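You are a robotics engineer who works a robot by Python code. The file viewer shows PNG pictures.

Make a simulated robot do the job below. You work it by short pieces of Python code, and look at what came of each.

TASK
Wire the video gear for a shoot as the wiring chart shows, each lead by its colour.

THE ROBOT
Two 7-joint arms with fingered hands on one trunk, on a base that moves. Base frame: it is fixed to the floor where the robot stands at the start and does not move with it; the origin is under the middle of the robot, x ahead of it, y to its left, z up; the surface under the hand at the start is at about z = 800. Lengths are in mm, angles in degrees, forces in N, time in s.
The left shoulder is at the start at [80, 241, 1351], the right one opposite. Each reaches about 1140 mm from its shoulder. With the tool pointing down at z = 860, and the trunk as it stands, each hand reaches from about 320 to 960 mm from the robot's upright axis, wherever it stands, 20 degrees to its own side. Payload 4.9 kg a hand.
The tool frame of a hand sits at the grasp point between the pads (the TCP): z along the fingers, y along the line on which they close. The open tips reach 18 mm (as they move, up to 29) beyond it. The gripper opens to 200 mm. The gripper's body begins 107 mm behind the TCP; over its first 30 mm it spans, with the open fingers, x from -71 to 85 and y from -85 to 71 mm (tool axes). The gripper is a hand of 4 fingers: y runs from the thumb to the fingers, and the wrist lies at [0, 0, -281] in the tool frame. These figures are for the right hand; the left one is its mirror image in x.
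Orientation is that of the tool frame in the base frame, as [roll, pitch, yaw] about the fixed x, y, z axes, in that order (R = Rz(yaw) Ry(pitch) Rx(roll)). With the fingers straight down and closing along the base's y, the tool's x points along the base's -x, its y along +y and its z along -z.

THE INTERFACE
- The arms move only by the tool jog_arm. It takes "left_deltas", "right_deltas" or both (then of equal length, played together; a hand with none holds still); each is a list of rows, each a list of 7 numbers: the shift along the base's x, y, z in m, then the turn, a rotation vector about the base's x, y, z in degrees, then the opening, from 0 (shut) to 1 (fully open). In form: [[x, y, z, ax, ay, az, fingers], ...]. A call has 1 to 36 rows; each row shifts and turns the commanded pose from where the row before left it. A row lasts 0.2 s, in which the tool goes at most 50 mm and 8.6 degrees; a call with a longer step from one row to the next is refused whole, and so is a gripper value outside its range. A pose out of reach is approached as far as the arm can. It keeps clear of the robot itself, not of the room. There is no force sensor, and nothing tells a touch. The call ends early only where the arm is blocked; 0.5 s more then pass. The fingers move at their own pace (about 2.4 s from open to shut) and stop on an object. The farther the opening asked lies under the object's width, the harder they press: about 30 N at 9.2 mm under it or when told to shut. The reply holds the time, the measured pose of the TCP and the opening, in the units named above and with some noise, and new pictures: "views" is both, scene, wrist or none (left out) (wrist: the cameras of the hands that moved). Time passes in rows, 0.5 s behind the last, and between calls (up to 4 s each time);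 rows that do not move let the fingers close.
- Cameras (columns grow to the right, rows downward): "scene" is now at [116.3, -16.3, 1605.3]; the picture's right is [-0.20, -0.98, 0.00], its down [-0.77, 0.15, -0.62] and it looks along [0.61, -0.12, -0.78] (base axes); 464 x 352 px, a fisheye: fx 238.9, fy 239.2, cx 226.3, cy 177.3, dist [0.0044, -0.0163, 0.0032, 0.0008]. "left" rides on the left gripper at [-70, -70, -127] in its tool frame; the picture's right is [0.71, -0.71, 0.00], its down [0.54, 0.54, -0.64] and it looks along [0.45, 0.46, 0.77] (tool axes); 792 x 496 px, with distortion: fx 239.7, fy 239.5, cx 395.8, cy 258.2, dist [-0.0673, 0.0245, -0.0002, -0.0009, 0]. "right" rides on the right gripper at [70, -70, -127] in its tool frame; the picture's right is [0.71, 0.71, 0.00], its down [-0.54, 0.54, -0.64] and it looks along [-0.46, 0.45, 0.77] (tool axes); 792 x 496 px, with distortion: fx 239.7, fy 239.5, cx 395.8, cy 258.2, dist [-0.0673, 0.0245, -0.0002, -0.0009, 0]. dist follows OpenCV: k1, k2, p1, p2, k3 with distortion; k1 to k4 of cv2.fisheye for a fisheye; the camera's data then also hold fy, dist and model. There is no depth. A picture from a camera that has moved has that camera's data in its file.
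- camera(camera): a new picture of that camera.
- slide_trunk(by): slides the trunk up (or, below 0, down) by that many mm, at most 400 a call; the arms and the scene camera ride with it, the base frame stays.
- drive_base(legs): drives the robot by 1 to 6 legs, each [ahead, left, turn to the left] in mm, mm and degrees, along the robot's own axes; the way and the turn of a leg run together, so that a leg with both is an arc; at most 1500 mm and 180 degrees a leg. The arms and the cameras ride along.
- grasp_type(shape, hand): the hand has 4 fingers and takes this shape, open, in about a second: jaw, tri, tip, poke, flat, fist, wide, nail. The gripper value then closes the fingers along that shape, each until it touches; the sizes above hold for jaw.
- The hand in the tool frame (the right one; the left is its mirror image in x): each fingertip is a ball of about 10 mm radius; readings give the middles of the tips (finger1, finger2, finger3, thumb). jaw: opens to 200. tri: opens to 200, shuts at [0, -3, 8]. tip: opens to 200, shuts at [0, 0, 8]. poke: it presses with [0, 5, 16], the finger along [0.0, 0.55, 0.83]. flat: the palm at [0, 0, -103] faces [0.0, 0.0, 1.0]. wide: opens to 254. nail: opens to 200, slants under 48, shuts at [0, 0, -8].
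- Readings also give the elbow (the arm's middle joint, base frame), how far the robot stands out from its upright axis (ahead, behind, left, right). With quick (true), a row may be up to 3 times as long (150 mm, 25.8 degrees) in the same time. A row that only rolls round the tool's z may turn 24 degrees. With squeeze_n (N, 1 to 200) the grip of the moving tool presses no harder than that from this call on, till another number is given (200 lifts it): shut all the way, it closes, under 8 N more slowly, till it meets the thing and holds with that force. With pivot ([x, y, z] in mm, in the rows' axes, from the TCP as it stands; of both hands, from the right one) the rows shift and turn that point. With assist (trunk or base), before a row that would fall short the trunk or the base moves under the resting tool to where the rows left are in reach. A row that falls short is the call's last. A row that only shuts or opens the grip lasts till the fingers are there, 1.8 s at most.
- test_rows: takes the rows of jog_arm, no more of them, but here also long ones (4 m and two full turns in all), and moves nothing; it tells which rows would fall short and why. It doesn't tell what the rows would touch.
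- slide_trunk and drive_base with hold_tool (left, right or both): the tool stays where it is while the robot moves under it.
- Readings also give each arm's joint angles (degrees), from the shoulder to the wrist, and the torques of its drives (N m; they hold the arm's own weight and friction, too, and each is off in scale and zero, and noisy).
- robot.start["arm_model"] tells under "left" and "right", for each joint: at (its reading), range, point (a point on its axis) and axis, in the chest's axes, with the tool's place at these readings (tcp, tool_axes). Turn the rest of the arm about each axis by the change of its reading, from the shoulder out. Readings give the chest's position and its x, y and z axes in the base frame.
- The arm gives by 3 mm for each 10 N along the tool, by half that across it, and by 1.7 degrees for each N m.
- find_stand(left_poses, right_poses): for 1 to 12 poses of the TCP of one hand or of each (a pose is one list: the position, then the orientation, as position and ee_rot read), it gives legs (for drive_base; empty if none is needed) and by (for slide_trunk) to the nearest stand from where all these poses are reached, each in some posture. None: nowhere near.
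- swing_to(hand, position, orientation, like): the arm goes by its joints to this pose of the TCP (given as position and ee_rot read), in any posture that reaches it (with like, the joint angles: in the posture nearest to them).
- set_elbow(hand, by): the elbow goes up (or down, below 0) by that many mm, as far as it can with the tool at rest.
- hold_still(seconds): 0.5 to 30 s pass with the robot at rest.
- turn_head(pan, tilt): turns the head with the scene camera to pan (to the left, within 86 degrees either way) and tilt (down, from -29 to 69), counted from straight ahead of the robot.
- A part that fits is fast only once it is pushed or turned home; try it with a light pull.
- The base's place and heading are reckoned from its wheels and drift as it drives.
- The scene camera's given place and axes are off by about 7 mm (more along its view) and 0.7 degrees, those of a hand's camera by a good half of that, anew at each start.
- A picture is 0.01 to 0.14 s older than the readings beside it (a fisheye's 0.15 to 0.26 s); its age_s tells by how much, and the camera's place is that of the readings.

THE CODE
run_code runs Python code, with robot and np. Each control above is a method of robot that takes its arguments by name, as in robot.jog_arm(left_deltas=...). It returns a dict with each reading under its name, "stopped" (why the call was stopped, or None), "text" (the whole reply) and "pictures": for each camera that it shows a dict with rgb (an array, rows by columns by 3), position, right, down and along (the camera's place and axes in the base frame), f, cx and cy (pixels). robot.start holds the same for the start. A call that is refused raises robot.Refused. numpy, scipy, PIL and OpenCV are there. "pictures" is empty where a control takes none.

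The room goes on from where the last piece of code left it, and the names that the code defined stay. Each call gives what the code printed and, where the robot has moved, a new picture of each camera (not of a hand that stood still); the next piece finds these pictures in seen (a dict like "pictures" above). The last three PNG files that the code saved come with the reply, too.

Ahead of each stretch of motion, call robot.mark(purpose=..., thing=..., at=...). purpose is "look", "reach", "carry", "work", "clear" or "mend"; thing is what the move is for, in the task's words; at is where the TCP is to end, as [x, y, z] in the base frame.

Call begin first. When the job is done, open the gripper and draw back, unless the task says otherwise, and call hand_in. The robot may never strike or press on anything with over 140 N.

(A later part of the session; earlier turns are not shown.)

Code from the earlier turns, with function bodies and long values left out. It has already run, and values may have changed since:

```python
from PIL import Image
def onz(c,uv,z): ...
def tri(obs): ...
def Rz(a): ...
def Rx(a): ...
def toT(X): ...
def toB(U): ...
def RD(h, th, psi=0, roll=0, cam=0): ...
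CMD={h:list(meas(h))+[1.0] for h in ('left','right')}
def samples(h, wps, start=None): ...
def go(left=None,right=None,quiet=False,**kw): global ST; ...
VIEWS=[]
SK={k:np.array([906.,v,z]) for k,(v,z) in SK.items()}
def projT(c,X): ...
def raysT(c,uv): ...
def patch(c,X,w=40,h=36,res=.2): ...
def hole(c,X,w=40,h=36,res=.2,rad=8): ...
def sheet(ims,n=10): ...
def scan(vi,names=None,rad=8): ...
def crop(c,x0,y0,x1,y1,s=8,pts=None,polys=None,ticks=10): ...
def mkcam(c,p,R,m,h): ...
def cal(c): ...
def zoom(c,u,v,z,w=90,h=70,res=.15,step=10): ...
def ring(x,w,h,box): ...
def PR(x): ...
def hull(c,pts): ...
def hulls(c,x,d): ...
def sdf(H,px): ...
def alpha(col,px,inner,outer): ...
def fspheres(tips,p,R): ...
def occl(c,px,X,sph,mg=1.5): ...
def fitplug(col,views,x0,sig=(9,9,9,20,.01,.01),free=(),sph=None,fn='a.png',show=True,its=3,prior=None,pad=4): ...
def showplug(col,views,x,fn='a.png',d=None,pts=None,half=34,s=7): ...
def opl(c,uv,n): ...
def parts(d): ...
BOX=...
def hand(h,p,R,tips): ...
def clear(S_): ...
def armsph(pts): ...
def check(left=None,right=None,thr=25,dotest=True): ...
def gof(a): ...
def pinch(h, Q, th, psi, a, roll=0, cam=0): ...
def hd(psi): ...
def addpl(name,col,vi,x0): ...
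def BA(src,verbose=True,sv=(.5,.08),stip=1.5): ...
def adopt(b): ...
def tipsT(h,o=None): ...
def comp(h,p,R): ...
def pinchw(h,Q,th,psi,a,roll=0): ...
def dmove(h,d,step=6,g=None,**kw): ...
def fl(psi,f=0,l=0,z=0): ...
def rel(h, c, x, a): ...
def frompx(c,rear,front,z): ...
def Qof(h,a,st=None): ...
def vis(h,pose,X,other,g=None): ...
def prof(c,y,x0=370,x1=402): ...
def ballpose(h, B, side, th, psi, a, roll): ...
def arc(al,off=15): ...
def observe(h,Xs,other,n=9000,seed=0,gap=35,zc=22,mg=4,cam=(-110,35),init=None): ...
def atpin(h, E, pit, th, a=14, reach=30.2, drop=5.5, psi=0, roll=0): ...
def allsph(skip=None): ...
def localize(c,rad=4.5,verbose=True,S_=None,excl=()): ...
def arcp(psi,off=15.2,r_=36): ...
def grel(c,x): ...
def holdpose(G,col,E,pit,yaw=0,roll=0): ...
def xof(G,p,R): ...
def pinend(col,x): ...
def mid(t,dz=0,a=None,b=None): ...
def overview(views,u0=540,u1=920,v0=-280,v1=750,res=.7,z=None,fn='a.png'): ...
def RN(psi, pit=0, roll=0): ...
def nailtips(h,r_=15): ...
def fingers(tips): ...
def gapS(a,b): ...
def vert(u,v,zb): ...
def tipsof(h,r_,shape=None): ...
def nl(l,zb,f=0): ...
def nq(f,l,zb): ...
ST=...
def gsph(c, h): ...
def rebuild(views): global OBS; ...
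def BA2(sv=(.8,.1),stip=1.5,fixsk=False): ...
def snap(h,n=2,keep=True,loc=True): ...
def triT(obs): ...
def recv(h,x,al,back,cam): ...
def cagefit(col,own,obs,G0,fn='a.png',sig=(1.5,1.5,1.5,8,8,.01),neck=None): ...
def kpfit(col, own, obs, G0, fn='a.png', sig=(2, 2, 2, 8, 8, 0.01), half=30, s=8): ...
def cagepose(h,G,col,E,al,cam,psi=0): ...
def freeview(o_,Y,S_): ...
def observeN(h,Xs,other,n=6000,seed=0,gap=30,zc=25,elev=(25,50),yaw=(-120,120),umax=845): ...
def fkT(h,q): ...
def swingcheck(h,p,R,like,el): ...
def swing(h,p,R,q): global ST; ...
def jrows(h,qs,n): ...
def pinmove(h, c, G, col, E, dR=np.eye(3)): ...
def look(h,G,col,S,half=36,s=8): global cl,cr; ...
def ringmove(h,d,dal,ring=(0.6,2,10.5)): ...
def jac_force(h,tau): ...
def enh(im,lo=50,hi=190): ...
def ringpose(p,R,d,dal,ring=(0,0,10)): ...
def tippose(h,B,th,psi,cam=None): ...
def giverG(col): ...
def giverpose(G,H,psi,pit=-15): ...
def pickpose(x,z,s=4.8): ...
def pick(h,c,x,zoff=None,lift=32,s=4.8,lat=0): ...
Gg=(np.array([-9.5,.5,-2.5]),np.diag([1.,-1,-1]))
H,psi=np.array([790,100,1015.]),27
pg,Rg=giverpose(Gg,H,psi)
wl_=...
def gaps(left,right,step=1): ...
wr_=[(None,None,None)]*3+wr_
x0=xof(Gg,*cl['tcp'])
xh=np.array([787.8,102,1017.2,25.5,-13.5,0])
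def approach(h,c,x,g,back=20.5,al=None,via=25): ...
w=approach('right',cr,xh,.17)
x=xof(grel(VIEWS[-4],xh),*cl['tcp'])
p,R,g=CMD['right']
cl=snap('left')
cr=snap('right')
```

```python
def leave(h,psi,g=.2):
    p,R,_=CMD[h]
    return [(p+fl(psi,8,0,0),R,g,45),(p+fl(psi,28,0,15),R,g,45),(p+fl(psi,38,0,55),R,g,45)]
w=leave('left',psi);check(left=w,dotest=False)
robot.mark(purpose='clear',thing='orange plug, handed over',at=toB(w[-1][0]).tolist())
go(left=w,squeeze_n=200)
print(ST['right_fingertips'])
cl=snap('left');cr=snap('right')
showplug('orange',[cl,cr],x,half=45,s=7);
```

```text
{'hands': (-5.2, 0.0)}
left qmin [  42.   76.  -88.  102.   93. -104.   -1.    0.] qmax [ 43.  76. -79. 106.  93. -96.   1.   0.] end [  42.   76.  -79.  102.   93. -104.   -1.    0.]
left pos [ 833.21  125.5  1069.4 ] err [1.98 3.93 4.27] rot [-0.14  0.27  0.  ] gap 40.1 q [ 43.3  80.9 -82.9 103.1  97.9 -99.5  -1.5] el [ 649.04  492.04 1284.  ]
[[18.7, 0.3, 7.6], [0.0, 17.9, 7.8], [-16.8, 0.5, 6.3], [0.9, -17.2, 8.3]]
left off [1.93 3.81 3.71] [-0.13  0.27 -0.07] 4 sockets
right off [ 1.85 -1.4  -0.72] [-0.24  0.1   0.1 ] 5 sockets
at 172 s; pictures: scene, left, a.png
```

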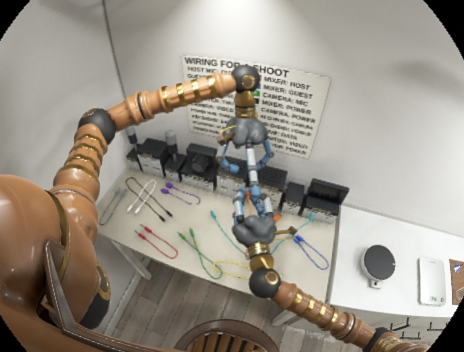

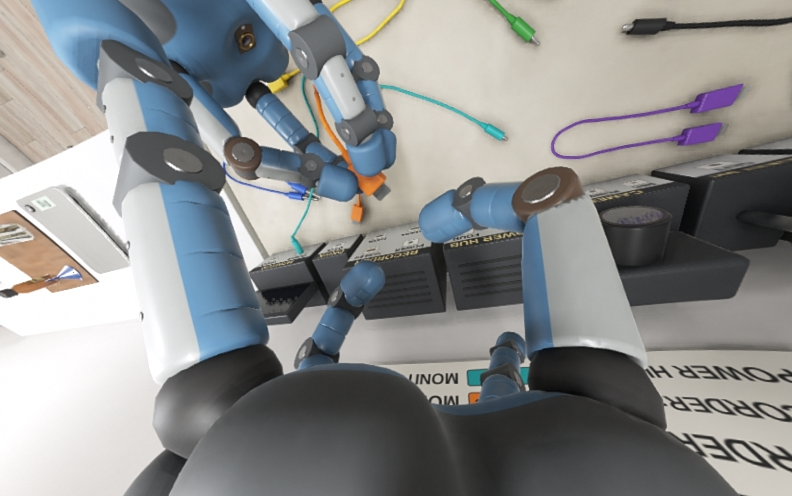

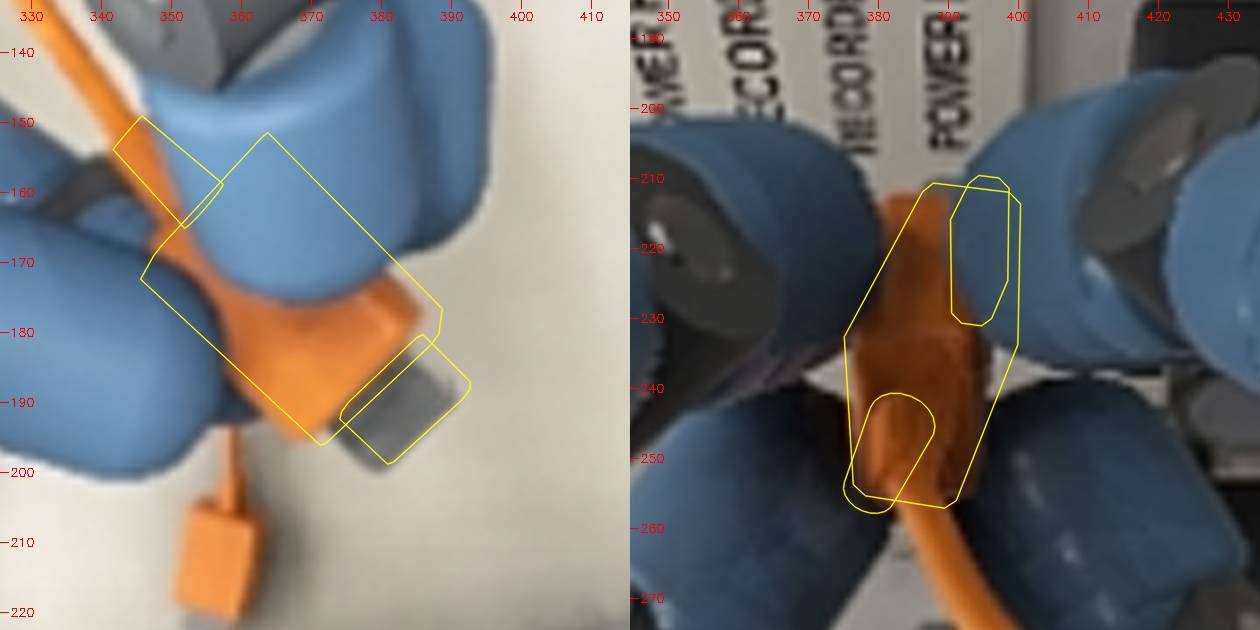

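```python
G0=(np.array([0,0,13.5]),RD('right',90,0,0,90).T)
W,Hh=10,5.25
x1,Gc=kpfit('orange',cr,[(cl,(0,-W,Hh),(368.3,195.8),.6),(cl,(0,W,Hh),(382,181.3),.6),(cl,(0,W,-Hh),(385.6,177.6),.6),(cl,(8,-7,2.25),(379.5,200),.7),(cr,(0,-W,Hh),(380.3,212.4),.6),(cr,(0,-W,-Hh),(390,212.4),1.),(cr,(-27.7,-W,0),(385.5,232.6),.6),(cr,(-27.7,W,-Hh),(394.5,255),.8),(cr,(-27.7,W,Hh),(379,254),1)],G0,sig=(2,2,2,8,8,8),half=40,s=8)
```

```text
res [-0.58  0.57  0.99 -0.98  0.79 -0.24 -0.9   0.28 -0.71 -0.64  1.27 -0.34  0.22 -0.71 -0.32  0.72 -0.24  0.91] plug [ 786.87  100.84 1018.94   28.01    0.98    0.84] 
 in hand: centre [ 1.68 -0.59 12.16] axis [-4.42  1.52 99.89] pin end [ 0.71 -0.26 33.99] | pin at [ 806.15  111.1  1019.32]
at 172 s; pictures: a.png
```

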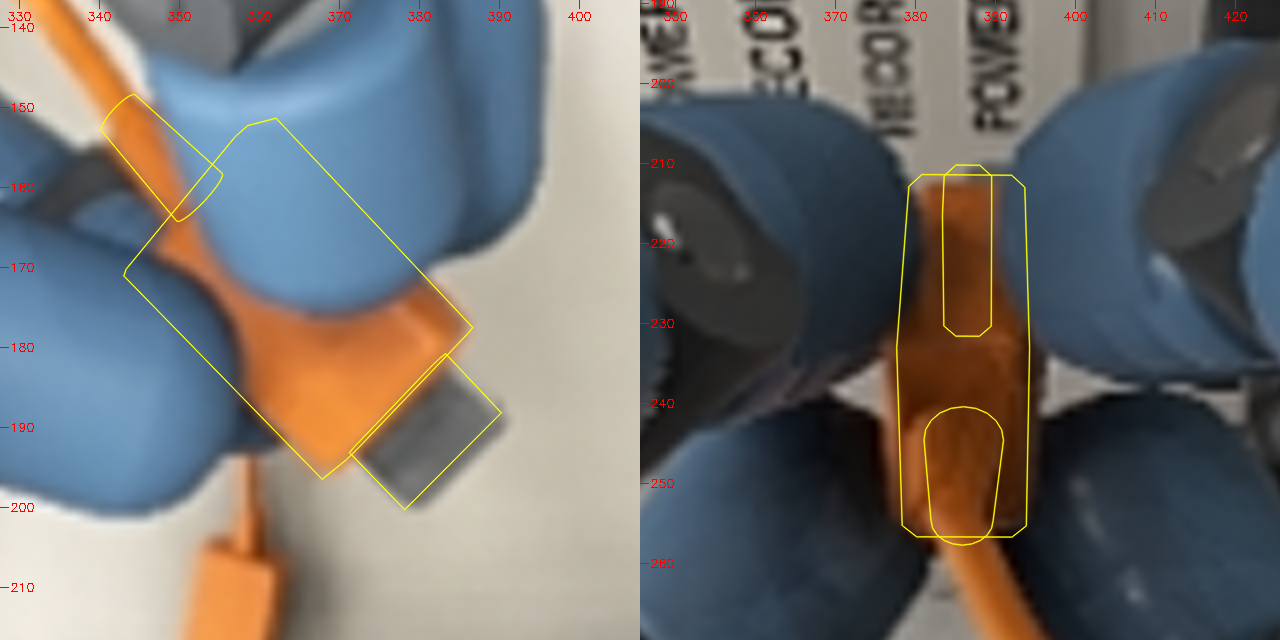

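```python
cpark=[c for c in VIEWS if c['h']=='right' and c['tcp'][0][1]<-230]
print(len(cpark))
cpk=dict(seen['right']) if False else None
cs=snap('scene')
c1=[c for c in VIEWS if c['h']=='right' and abs(c['tcp'][0][2]-905)<5 and c['tcp'][0][1]<-140][-1]
print([ (c['h'],c['tcp'][0].round().tolist()) for c in VIEWS if c['h']=='right' and c['tcp'][0][1]<-60][:12])
Image.fromarray(crop(cs,300,170,464,340,6)).save('a.png')
Image.fromarray(crop(c1,300,0,792,140,3,ticks=20)).save('b.png')
print(toT(cs['position']),toT(c1['position']))
```

```text
1
[('right', [796.0, -131.0, 1023.0]), ('right', [863.0, -145.0, 862.0]), ('right', [710.0, -99.0, 830.0]), ('right', [727.0, -137.0, 862.0]), ('right', [726.0, -137.0, 828.0]), ('right', [726.0, -136.0, 821.0]), ('right', [727.0, -138.0, 851.0]), ('right', [727.0, -138.0, 850.0]), ('right', [707.0, -131.0, 831.0]), ('right', [709.0, -139.0, 845.0]), ('right', [690.0, -141.0, 844.0]), ('right', [693.0, -142.0, 827.0])]
[ 330.83    6.29 1609.9 ] [ 711.81 -246.09  974.2 ]
at 172 s; pictures: a.png, b.png
```

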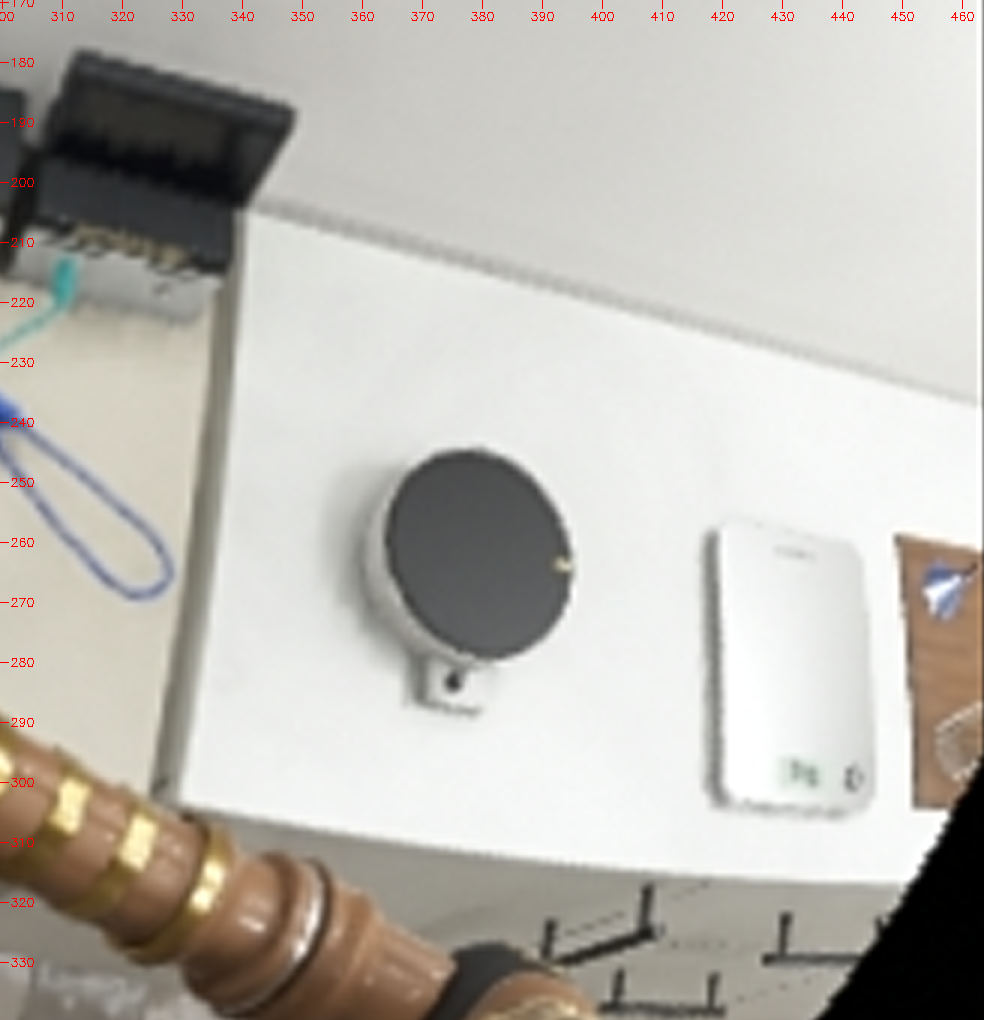

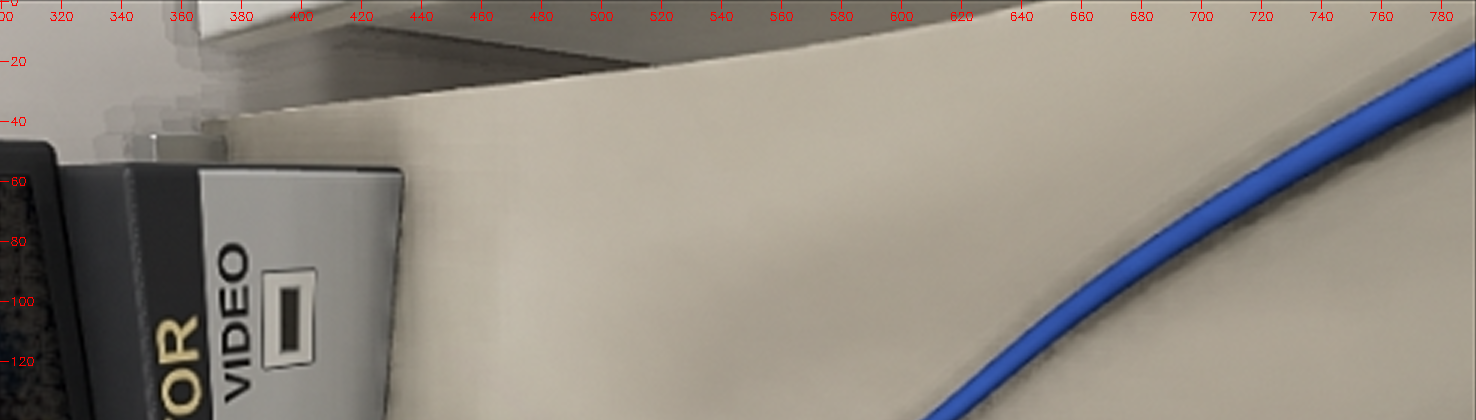

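```python
X,e=tri([(cs,np.array([340.7,204.])),(cal(c1),np.array([367.,11.5]))]);X=toT(X);print(X,e)
print(toT(onz(cs,[[340.7,204],[329,303.5],[338,250],[361,262],[375,288],[378,244]],X[2])).round())
cp=cpark[0];print(cp['tcp'][0])
```

```text
[1047.22 -290.5   784.33] [0.2810936718160591, 1.6225317060087758]
[[1048. -292.  784.]
 [ 585. -288.  784.]
 [ 811. -294.  784.]
 [ 780. -403.  784.]
 [ 679. -478.  784.]
 [ 883. -487.  784.]]
[ 700.17 -242.07 1000.66]
at 172 s; pictures: none, as the robot has not moved
```

```python
BOX['cab']=(570,1050,-1500,-285,0,812);BOX['kettle']=(660,890,-580,-395,800,900)
def prepose(h,G,col,S,al,d=12,psi=0): return cagepose(h,G,col,S-[d,0,0],al,90 if h=='right' else -90,psi)
def obspose(S): return S+[-145,204,62],RN(-125,-1.4,6.9)
Sx=SK['moVIDEO'];pe,Re_=prepose('right',Gc,'orange',Sx,15)
pL,RL=obspose(Sx)
wr_=[((775,60,1000),RD('right',85,22,0,90),0,15,4),((805,-120,935),RD('right',70,8,0,90),0,30,5),(pe+[-18,0,32],RD('right',70,0,0,90),0,25,5),(pe,Re_,0,12,2)]
wl_=[((825,130,1095),RN(15,-10),None,20),((765,110,1060),RN(-55,0),None,25),(pL+[0,15,50],RN(-118,0,4),None,28),(pL,RL,None,18)]
print(len(samples('left',wl_)),len(samples('right',wr_)))
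check(left=wl_,right=wr_);gaps(wl_,wr_)
```

```text
22 19
{'hands': (31.5, 21.0), ('right', 'table'): (1.1, 18.0, 12.0), ('right', 'cab'): (16.8, 18.0, 12.0), ('right', 'mon'): (24.0, 18.0, 54.0)}
left qmin [  30.   80. -109.  104.   68. -105. -122.    0.] qmax [ 45.  83. -80. 123.  95. -75.  -5.   0.] end [  30.   83. -109.  119.   68.  -75. -122.    0.]
right qmin [  62.   30. -142.  116.  -53.  -57.  -81.    0.] qmax [ 107.   32. -129.  133.  -32.  -42.  -65.    0.] end [ 107.   31. -142.  116.  -47.  -42.  -65.    0.]
22 rows: every row is in reach
left 
[]
at 172 s; pictures: scene
```

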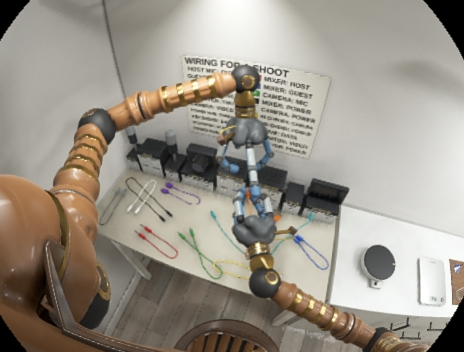

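```python
pe,Re_=prepose('right',Gc,'orange',Sx,17)
wr_=wr_[:2]+[(pe+[-18,0,32],RD('right',70,0,0,90),0,25,5),(pe,Re_,0,12,2)]
robot.mark(purpose='carry',thing='orange lead to MONITOR VIDEO',at=toB(pe).tolist())
go(left=wl_,right=wr_)
x=look('right',Gc,'orange',Sx,half=42,s=7)
T0=np.array(ST['right_joint torques'])
```

```text
left pos [758.57  -6.81 902.9 ] err [0.22 2.68 2.04] rot [0.2  0.11 0.11] gap 40.1 q [  32.4   78.2 -105.5  119.8   65.2  -80.2 -123.6] el [ 684.67  414.2  1250.3 ]
right pos [ 861.42 -214.7   848.6 ] err [ 2.49 -1.9  -0.5 ] rot [-0.23  0.08 -0.19] gap 16.7 q [  82.6   44.1 -135.1  118.1  -43.9  -58.2  -49.3] el [ 356.01 -545.97 1009.5 ]
left off [-0.24  1.36  1.87] [0.1  0.12 0.06] 1 sockets
right off [ 2.21 -2.4  -1.5 ] [-0.27  0.07 -0.16] 3 sockets
plug [ 872.55 -216.86  843.31    2.27  -15.89    1.46] pin-socket [-9.8  -2.54 -1.53]
[[15.7, 3.9, 7.4], [1.5, 16.5, 6.2], [-15.5, -3.4, 6.0], [0.9, -17.2, 8.3]] [0.62, 16.26, 7.97, 13.76, -2.66, 0.52, -0.6]
at 177 s; pictures: scene, right, left, a.png
```

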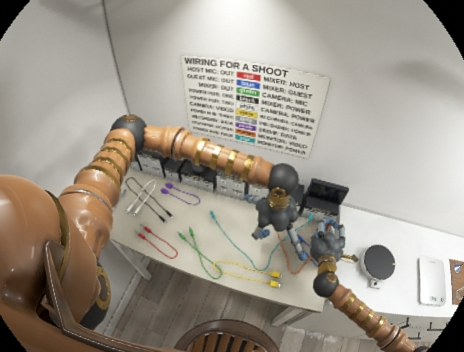

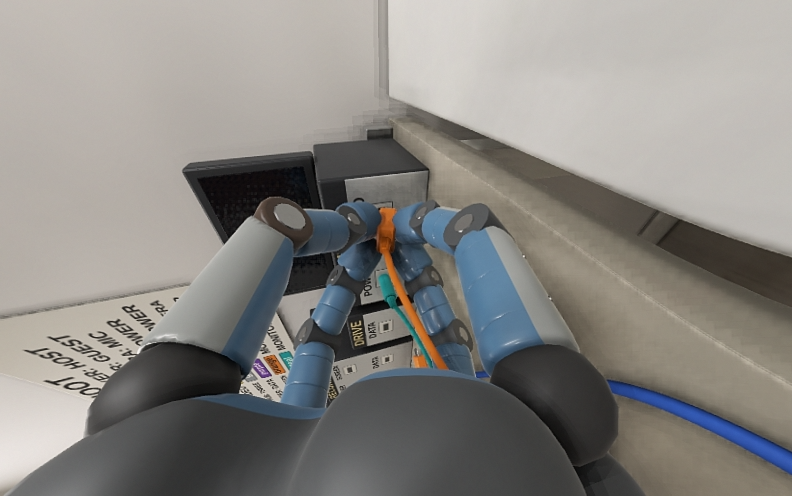

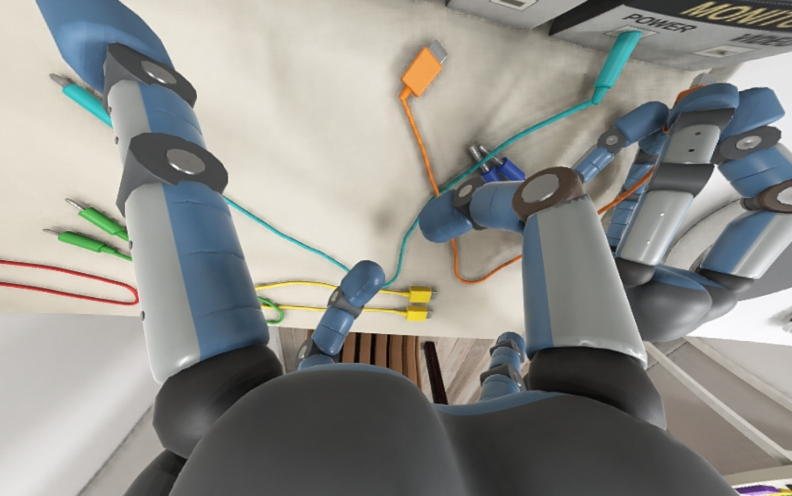

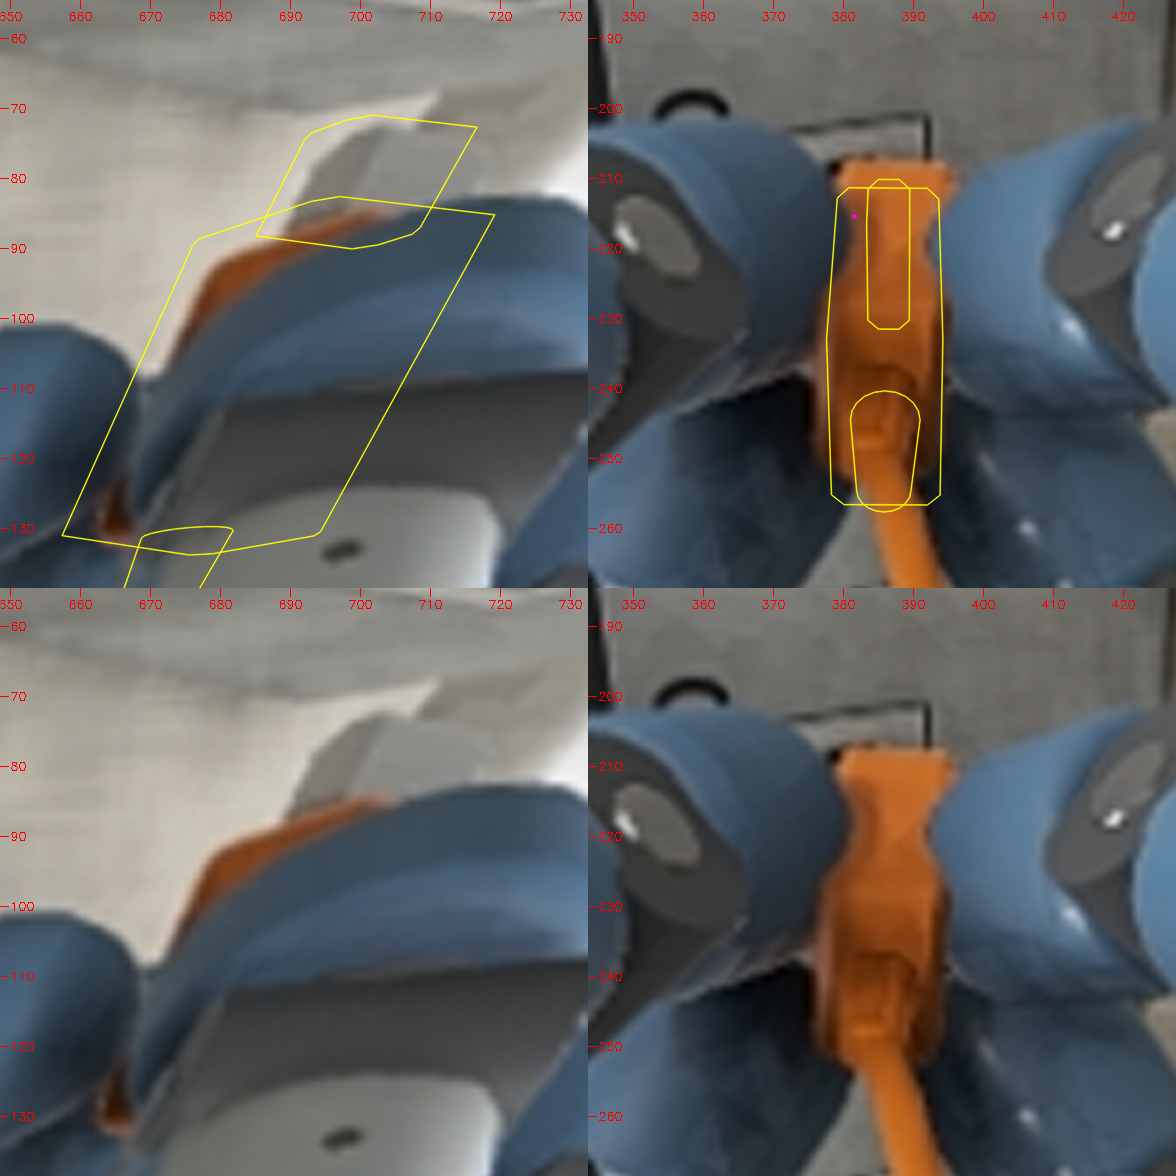

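```python
x1,G1=kpfit('orange',cr,[(cl,(8,7,2.25),(703,72.5),.7),(cl,(8,-7,2.25),(718.7,77.3),.8),(cl,(8,7,-2.25),(694.5,76.3),.9),(cl,(0,W,-Hh),(678.7,92.3),.7),(cr,(0,-W,Hh),(379.3,207.5),.6),(cr,(0,-W,-Hh),(395.7,207.5),.6),(cr,(-27.7,-W,0),(385.5,227.6),.6),(cr,(-27.7,W,-Hh),(394,252),.8),(cr,(-27.7,W,Hh),(377,252),1),(cr,-38.7,(384.5,248),1.2)],Gc,sig=(3,3,3,8,8,8),half=40,s=8)
print(pinend('orange',x1)-Sx)
cc=cal(cl);ring_=Sx+np.array([[0,8,3],[0,-8,3],[0,-8,-3],[0,8,-3]])
Image.fromarray(crop(cc,680,30,760,95,12,pts=projT(cc,np.array([Sx])),polys=[projT(cc,ring_)])).save('b.png')
```

```text
res [ 0.23  0.42  0.47 -0.59 -0.44  0.3  -0.44 -0.28  0.5  -0.51 -0.44 -0.05  0.25 -0.34 -0.49  0.57  0.06  0.19  0.05  0.76] plug [ 871.74 -220.73  843.36    1.96  -17.58    3.42] 
 in hand: centre [ 4.56 -3.19 11.39] axis [-1.95  3.22 99.93] pin end [ 4.14 -2.49 33.22] | pin at [ 892.55 -220.02  836.76]
[-10.79  -6.54  -2.1 ]
at 177 s; pictures: a.png, b.png
```

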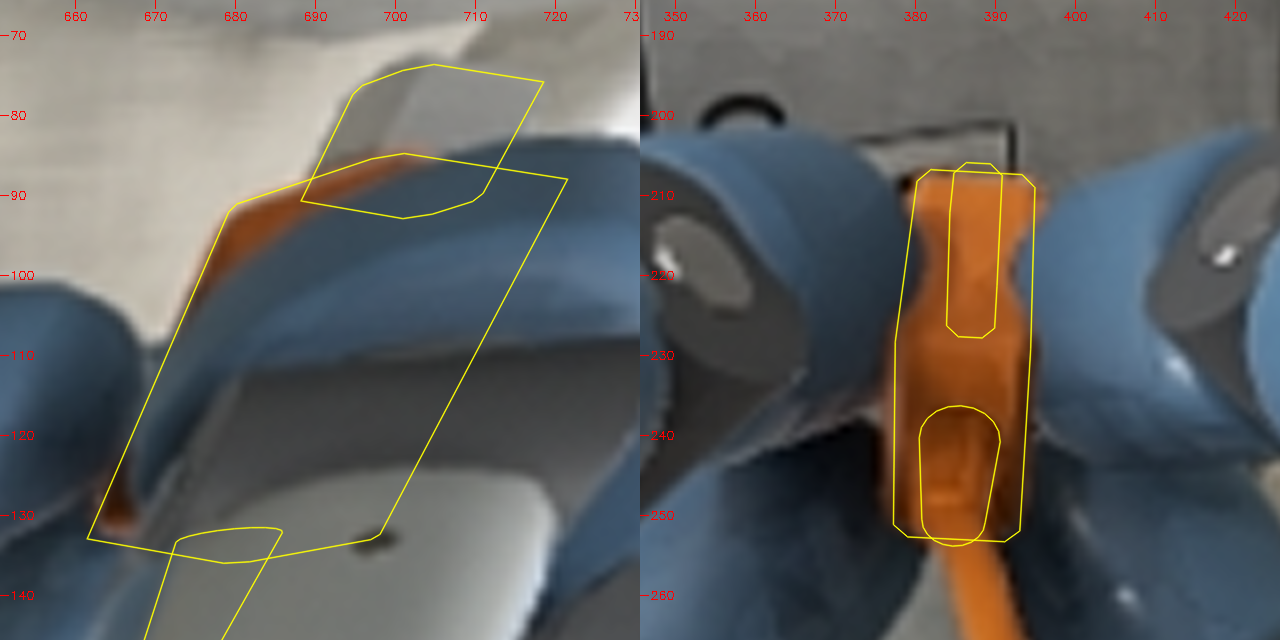

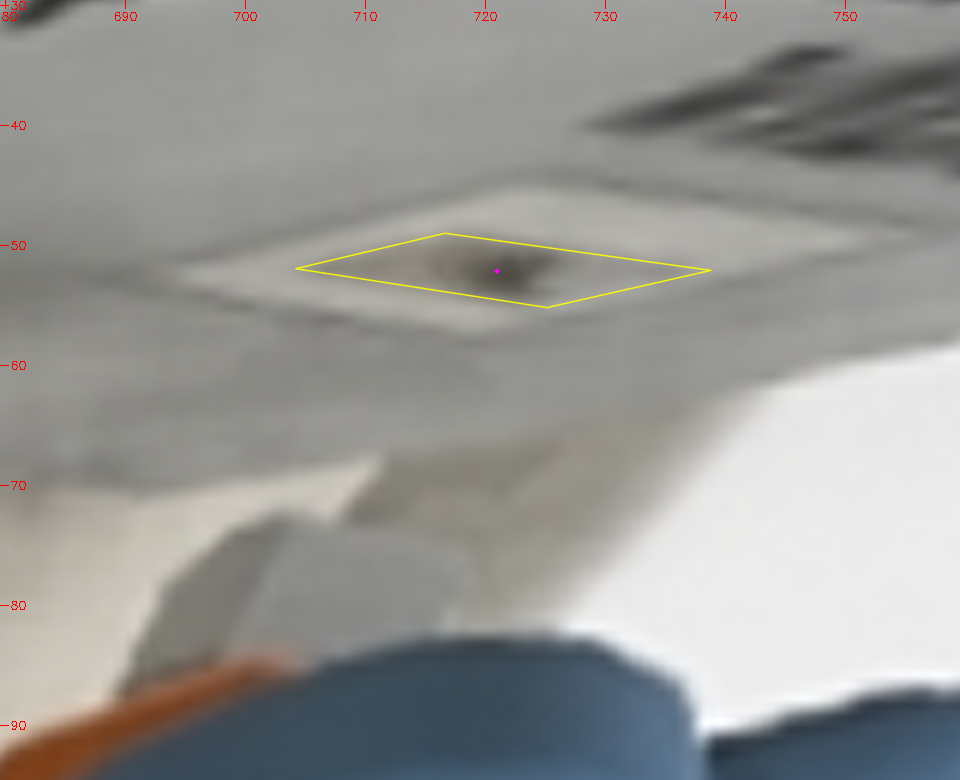

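```python
Gc=G1
def enter(h,c,G,col,S,dR=np.eye(3),bias=(0,0,0),depth=2.5,step=6):
    S=S+np.array(bias,float)
    pa,Ra=pinmove(h,c,G,col,S+[-3,0,0.5],dR)
    go(**{h:[(pa,Ra,None,step,2.5)]},quiet=True);c=snap(h)
    e=pinend(col,xof(G,*c['tcp']))-S;print('before entry',e)
    pb,Rb=pinmove(h,c,G,col,S+[depth,0,0])
    go(**{h:[(pb+[-depth-1,0,0],Rb,None,3),(pb,Rb,None,2)]},quiet=True)
robot.mark(purpose='work',thing='orange plug into MONITOR VIDEO',at=toB(CMD['right'][0]+[20,6,-5]).tolist())
enter('right',cr,Gc,'orange',Sx,Rx(-1.5)@Rz(-1),bias=(0,.7,0))
x=look('right',Gc,'orange',Sx,half=42,s=7)
def force(h,T0): print('force',jac_force(h,np.array(ST[h+'_joint torques'])-T0)[0].round(1))
force('right',T0)
```

```text
right off [ 3.61 -0.22 -2.07] [-0.14  0.23  0.1 ] 3 sockets
before entry [-1.61  2.34 -0.17]
no sockets
left off [-0.49  1.67  1.36] [0.11 0.09 0.01] 0 sockets
right off [ 1.53 -0.07 -1.29] [-0.15  0.35  0.02] 3 sockets
plug [ 882.94 -212.93  846.27    0.7   -17.89    1.97] pin-socket [0.39 0.81 0.71]
[[15.7, 3.9, 7.4], [1.5, 16.5, 6.2], [-15.5, -3.4, 6.0], [0.9, -17.2, 8.3]] [0.18, 15.61, 7.83, 13.99, -2.62, 0.58, -0.46]
force [-0.5 -0.9  0.1]
at 179 s; pictures: scene, right, a.png
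```

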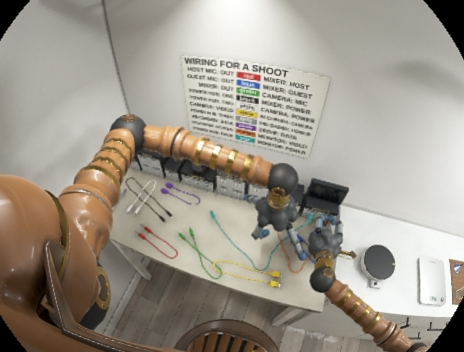

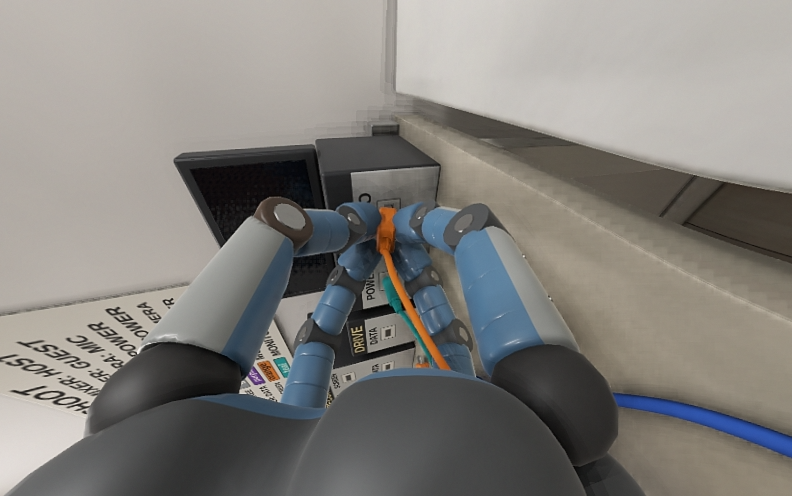

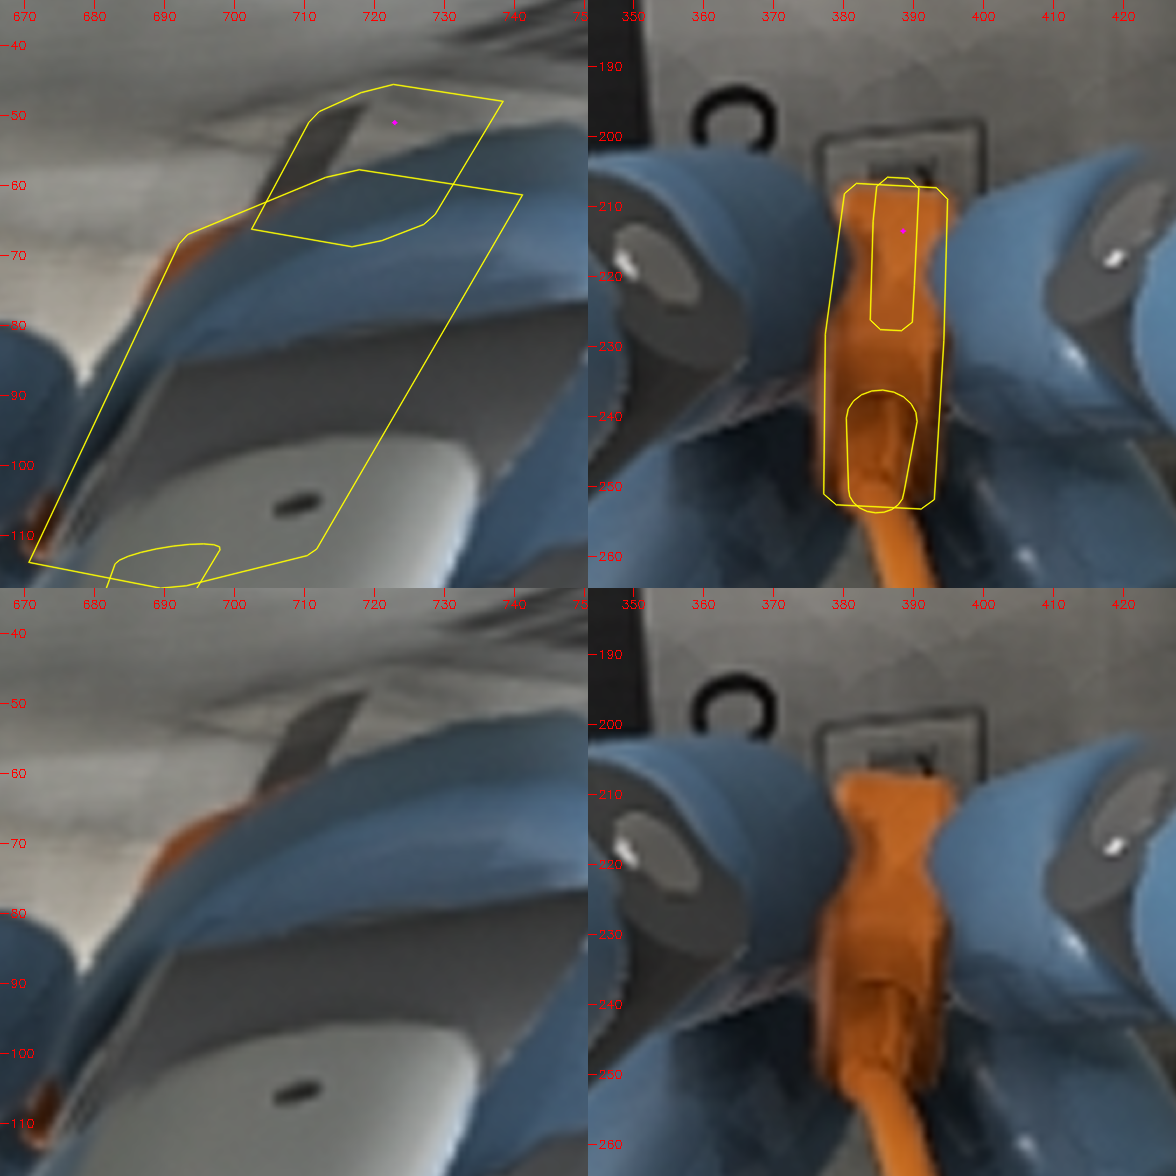

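```python
p,R,g=CMD['right']
w=[(*ringpose(p,R,[4,-.3,-.6],0),None,2),(*ringpose(p,R,[5.5,-.4,-5],2),None,2.3,2),(*ringpose(p,R,[7.5,-.4,-9],4),None,2.3,2)]
go(right=w,squeeze_n=16)
x=look('right',Gc,'orange',Sx,half=42,s=7);force('right',T0)
```

```text
right pos [ 874.14 -206.74  848.2 ] err [-4.52  0.74  4.82] rot [-0.1  -0.44 -0.03] gap 17.5 q [  79.    42.5 -130.6  117.3  -37.4  -60.7  -55.1] el [ 374.61 -537.52 1002.3 ]
no sockets
left off [-1.7   1.89  1.47] [ 0.09  0.02 -0.01] 0 sockets
right off [-3.59  0.94  3.11] [-0.09 -0.42 -0.02] 3 sockets
plug [ 885.3  -212.32  841.74    0.69  -21.11    2.08] pin-socket [ 2.34  1.41 -4.98]
[[16.8, 5.0, 5.8], [1.9, 15.6, 6.7], [-11.5, -2.2, 4.1], [0.0, -14.5, 5.5]] [0.81, 18.56, 10.48, 4.32, -0.59, 0.45, -0.37]
force [-23.7  -0.4  15.8]
at 181 s; pictures: scene, right, a.png
```

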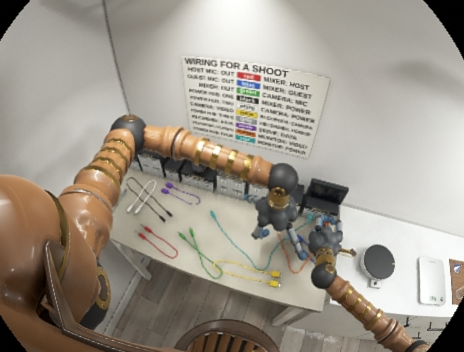

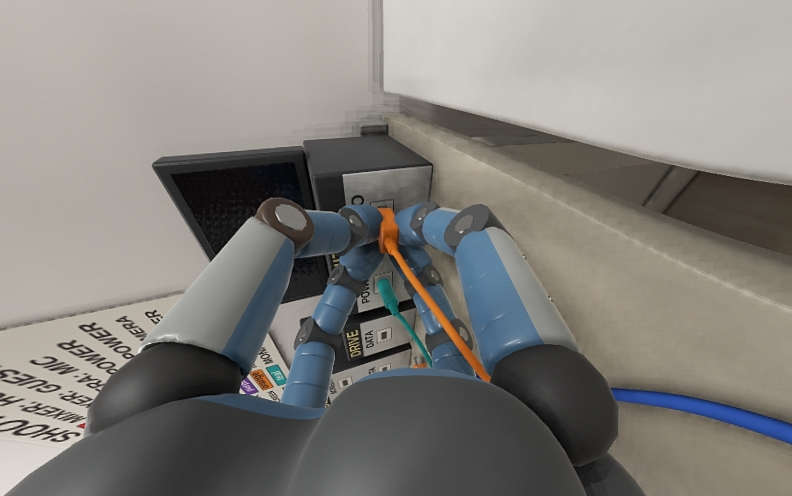

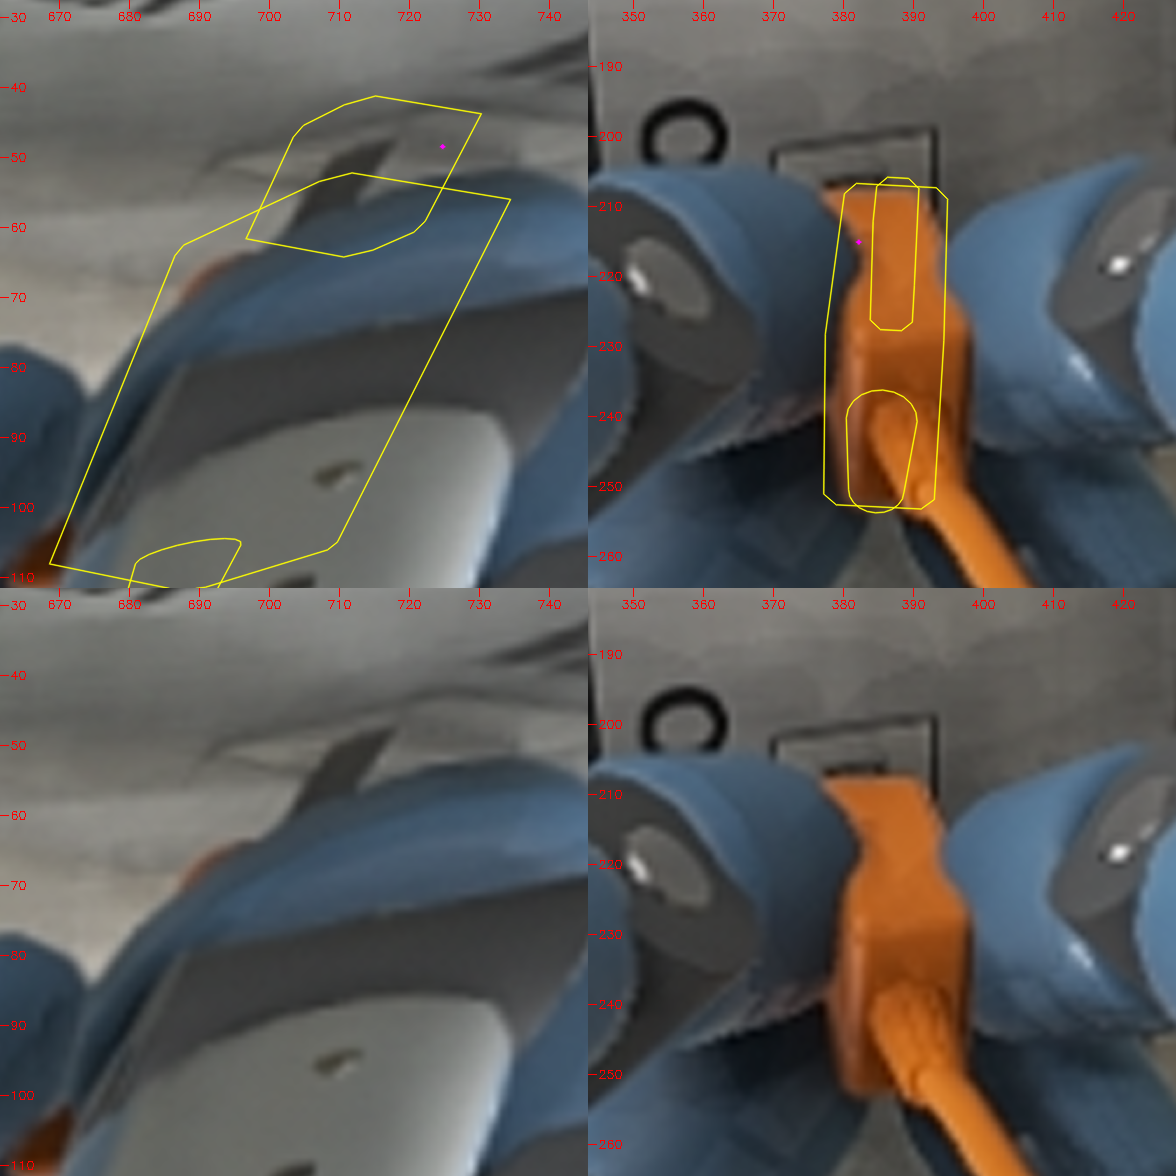

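```python
x2,G2=kpfit('orange',cr,[(cl,(0,W,-Hh),(689.5,66.0),1),(cr,(0,-W,Hh),(377,207.3),.8),(cr,(0,-W,-Hh),(391,207.6),.8),(cr,(-27.7,-W,Hh),(381.5,228.7),.8),(cr,(-27.7,-W,-Hh),(398,227.7),.8),(cr,(-27.7,W,Hh),(380,252.5),1),(cr,-38.7,(390,252),1.2)],Gc,sig=(3,3,3,12,15,8),half=40,s=8)
print(pinend('orange',x2)-Sx, clear(hand('right',*cr['tcp'],np.array(ST['right_fingertips']))))
```

```text
res [ 0.09 -0.17 -0.04  0.05  0.4  -0.12 -0.31 -0.3  -0.   -0.01 -0.01  0.69  0.27 -0.03] plug [ 882.63 -213.47  842.79    0.5   -12.19    2.6 ] 
 in hand: centre [ 5.41 -4.06  8.56] axis [-12.48  -8.18  98.88] pin end [ 2.69 -5.84 30.16] | pin at [ 903.99 -213.28  838.17]
[ 0.64  0.21 -0.68] {'table': (np.float64(-3.318527283083199), 12), 'wall': (np.float64(893.226532782452), 78), 'back': (np.float64(106.34669514961445), 54), 'hmic': (np.float64(810.1358105692627), 78), 'mixer': (np.float64(675.448445345631), 78), 'gmic': (np.float64(596.3352175887582), 78), 'cam': (np.float64(435.32267995311673), 48), 'hub': (np.float64(298.08193883529134), 48), 'rec': (np.float64(159.96132715739694), 48), 'drive': (np.float64(82.43333999725267), 48), 'mon': (np.float64(9.94669514961447), 54), 'mic1': (np.float64(827.7750534105961), 78), 'mic2': (np.float64(613.7903419258635), 78), 'cambody': (np.float64(454.9894013394525), 48), 'lens': (np.float64(482.48233275837595), 78), 'screen': (np.float64(54.82813159232313), 41), 'cab': (np.float64(36.52778400271964), 12), 'kettle': (np.float64(67.97377856908383), 80)}
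at 181 s; pictures: a.png
```

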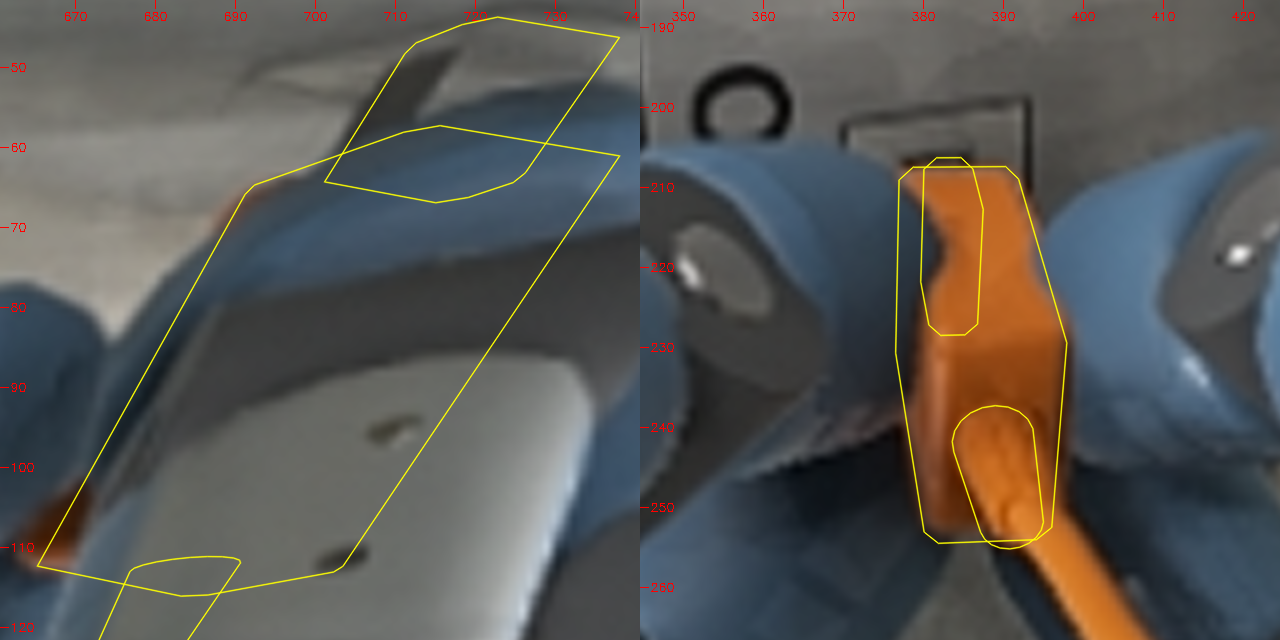

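```python
p,R,g=CMD['right']
w=[(*ringpose(p,R,[-2.5,0,0],0),None,3),(*ringpose(p,R,[-3,0,-4.5],1),None,1.6,2)]
go(right=w,squeeze_n=9)
x=look('right',G2,'orange',Sx,half=42,s=7);force('right',T0)
```

```text
right pos [ 874.18 -204.85  845.8 ] err [-1.54  2.63  6.75] rot [-0.17 -0.76  0.09] gap 17.4 q [  78.6   42.8 -130.5  117.3  -36.3  -60.7  -55.4] el [ 375.62 -536.09 1001.9 ]
no sockets
left off [-1.64  2.09  1.62] [0.02 0.01 0.04] 0 sockets
right off [-0.83  1.54  4.73] [-0.21 -0.78  0.15] 3 sockets
plug [ 882.44 -212.86  840.      0.65  -12.83    2.48] pin-socket [ 0.39  0.87 -3.7 ]
[[17.1, 4.5, 7.6], [1.9, 15.6, 6.7], [-11.5, -2.2, 4.1], [-0.6, -16.1, 7.4]] [0.75, 18.16, 8.7, 4.5, 0.92, -0.16, -0.32]
force [-18.5   0.   16.7]
at 182 s; pictures: scene, a.png
```

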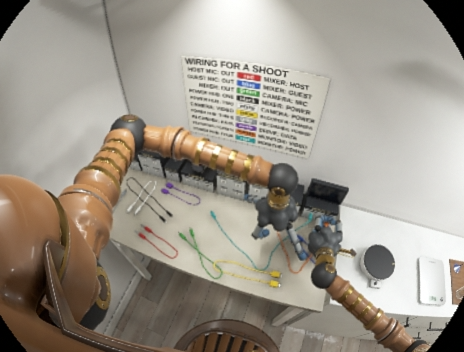

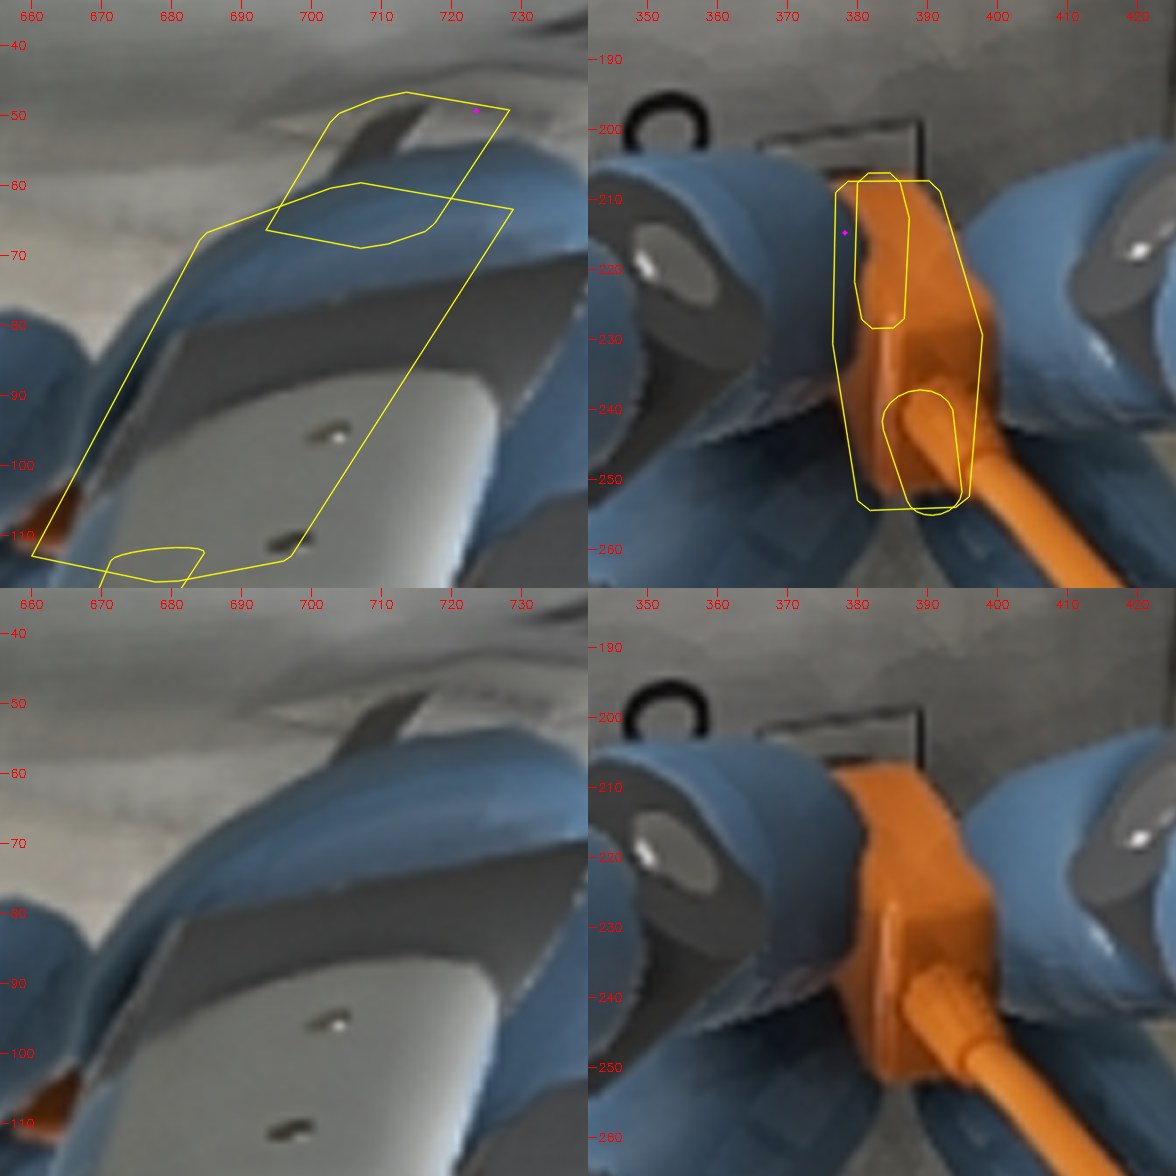

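```python
p,R,g=CMD['right']
go(right=[(p+[6,0,1],R,None,2)],squeeze_n=16)
x=look('right',G2,'orange',Sx,half=42,s=7);force('right',T0)
```

```text
right pos [ 875.32 -205.21  846.3 ] err [-6.4   2.27  6.25] rot [-0.21 -0.58  0.11] gap 17.8 q [  78.3   42.8 -130.   117.3  -35.8  -60.9  -55.8] el [ 380.94 -536.99 1004.6 ]
no sockets
left off [-1.98  1.89  1.81] [0.02 0.   0.04] 0 sockets
right off [-5.86  1.24  4.21] [-0.15 -0.58  0.16] 4 sockets
plug [ 883.39 -213.15  840.44    0.67  -13.03    2.54] pin-socket [ 1.33  0.59 -3.34]
[[15.3, 5.0, 6.8], [1.9, 14.6, 7.0], [-11.1, -2.4, 2.8], [0.0, -15.5, 5.8]] [1.48, 18.93, 11.21, 3.31, -0.43, 0.12, -0.1]
force [-25.9   0.3  16.9]
at 183 s; pictures: scene, a.png
```

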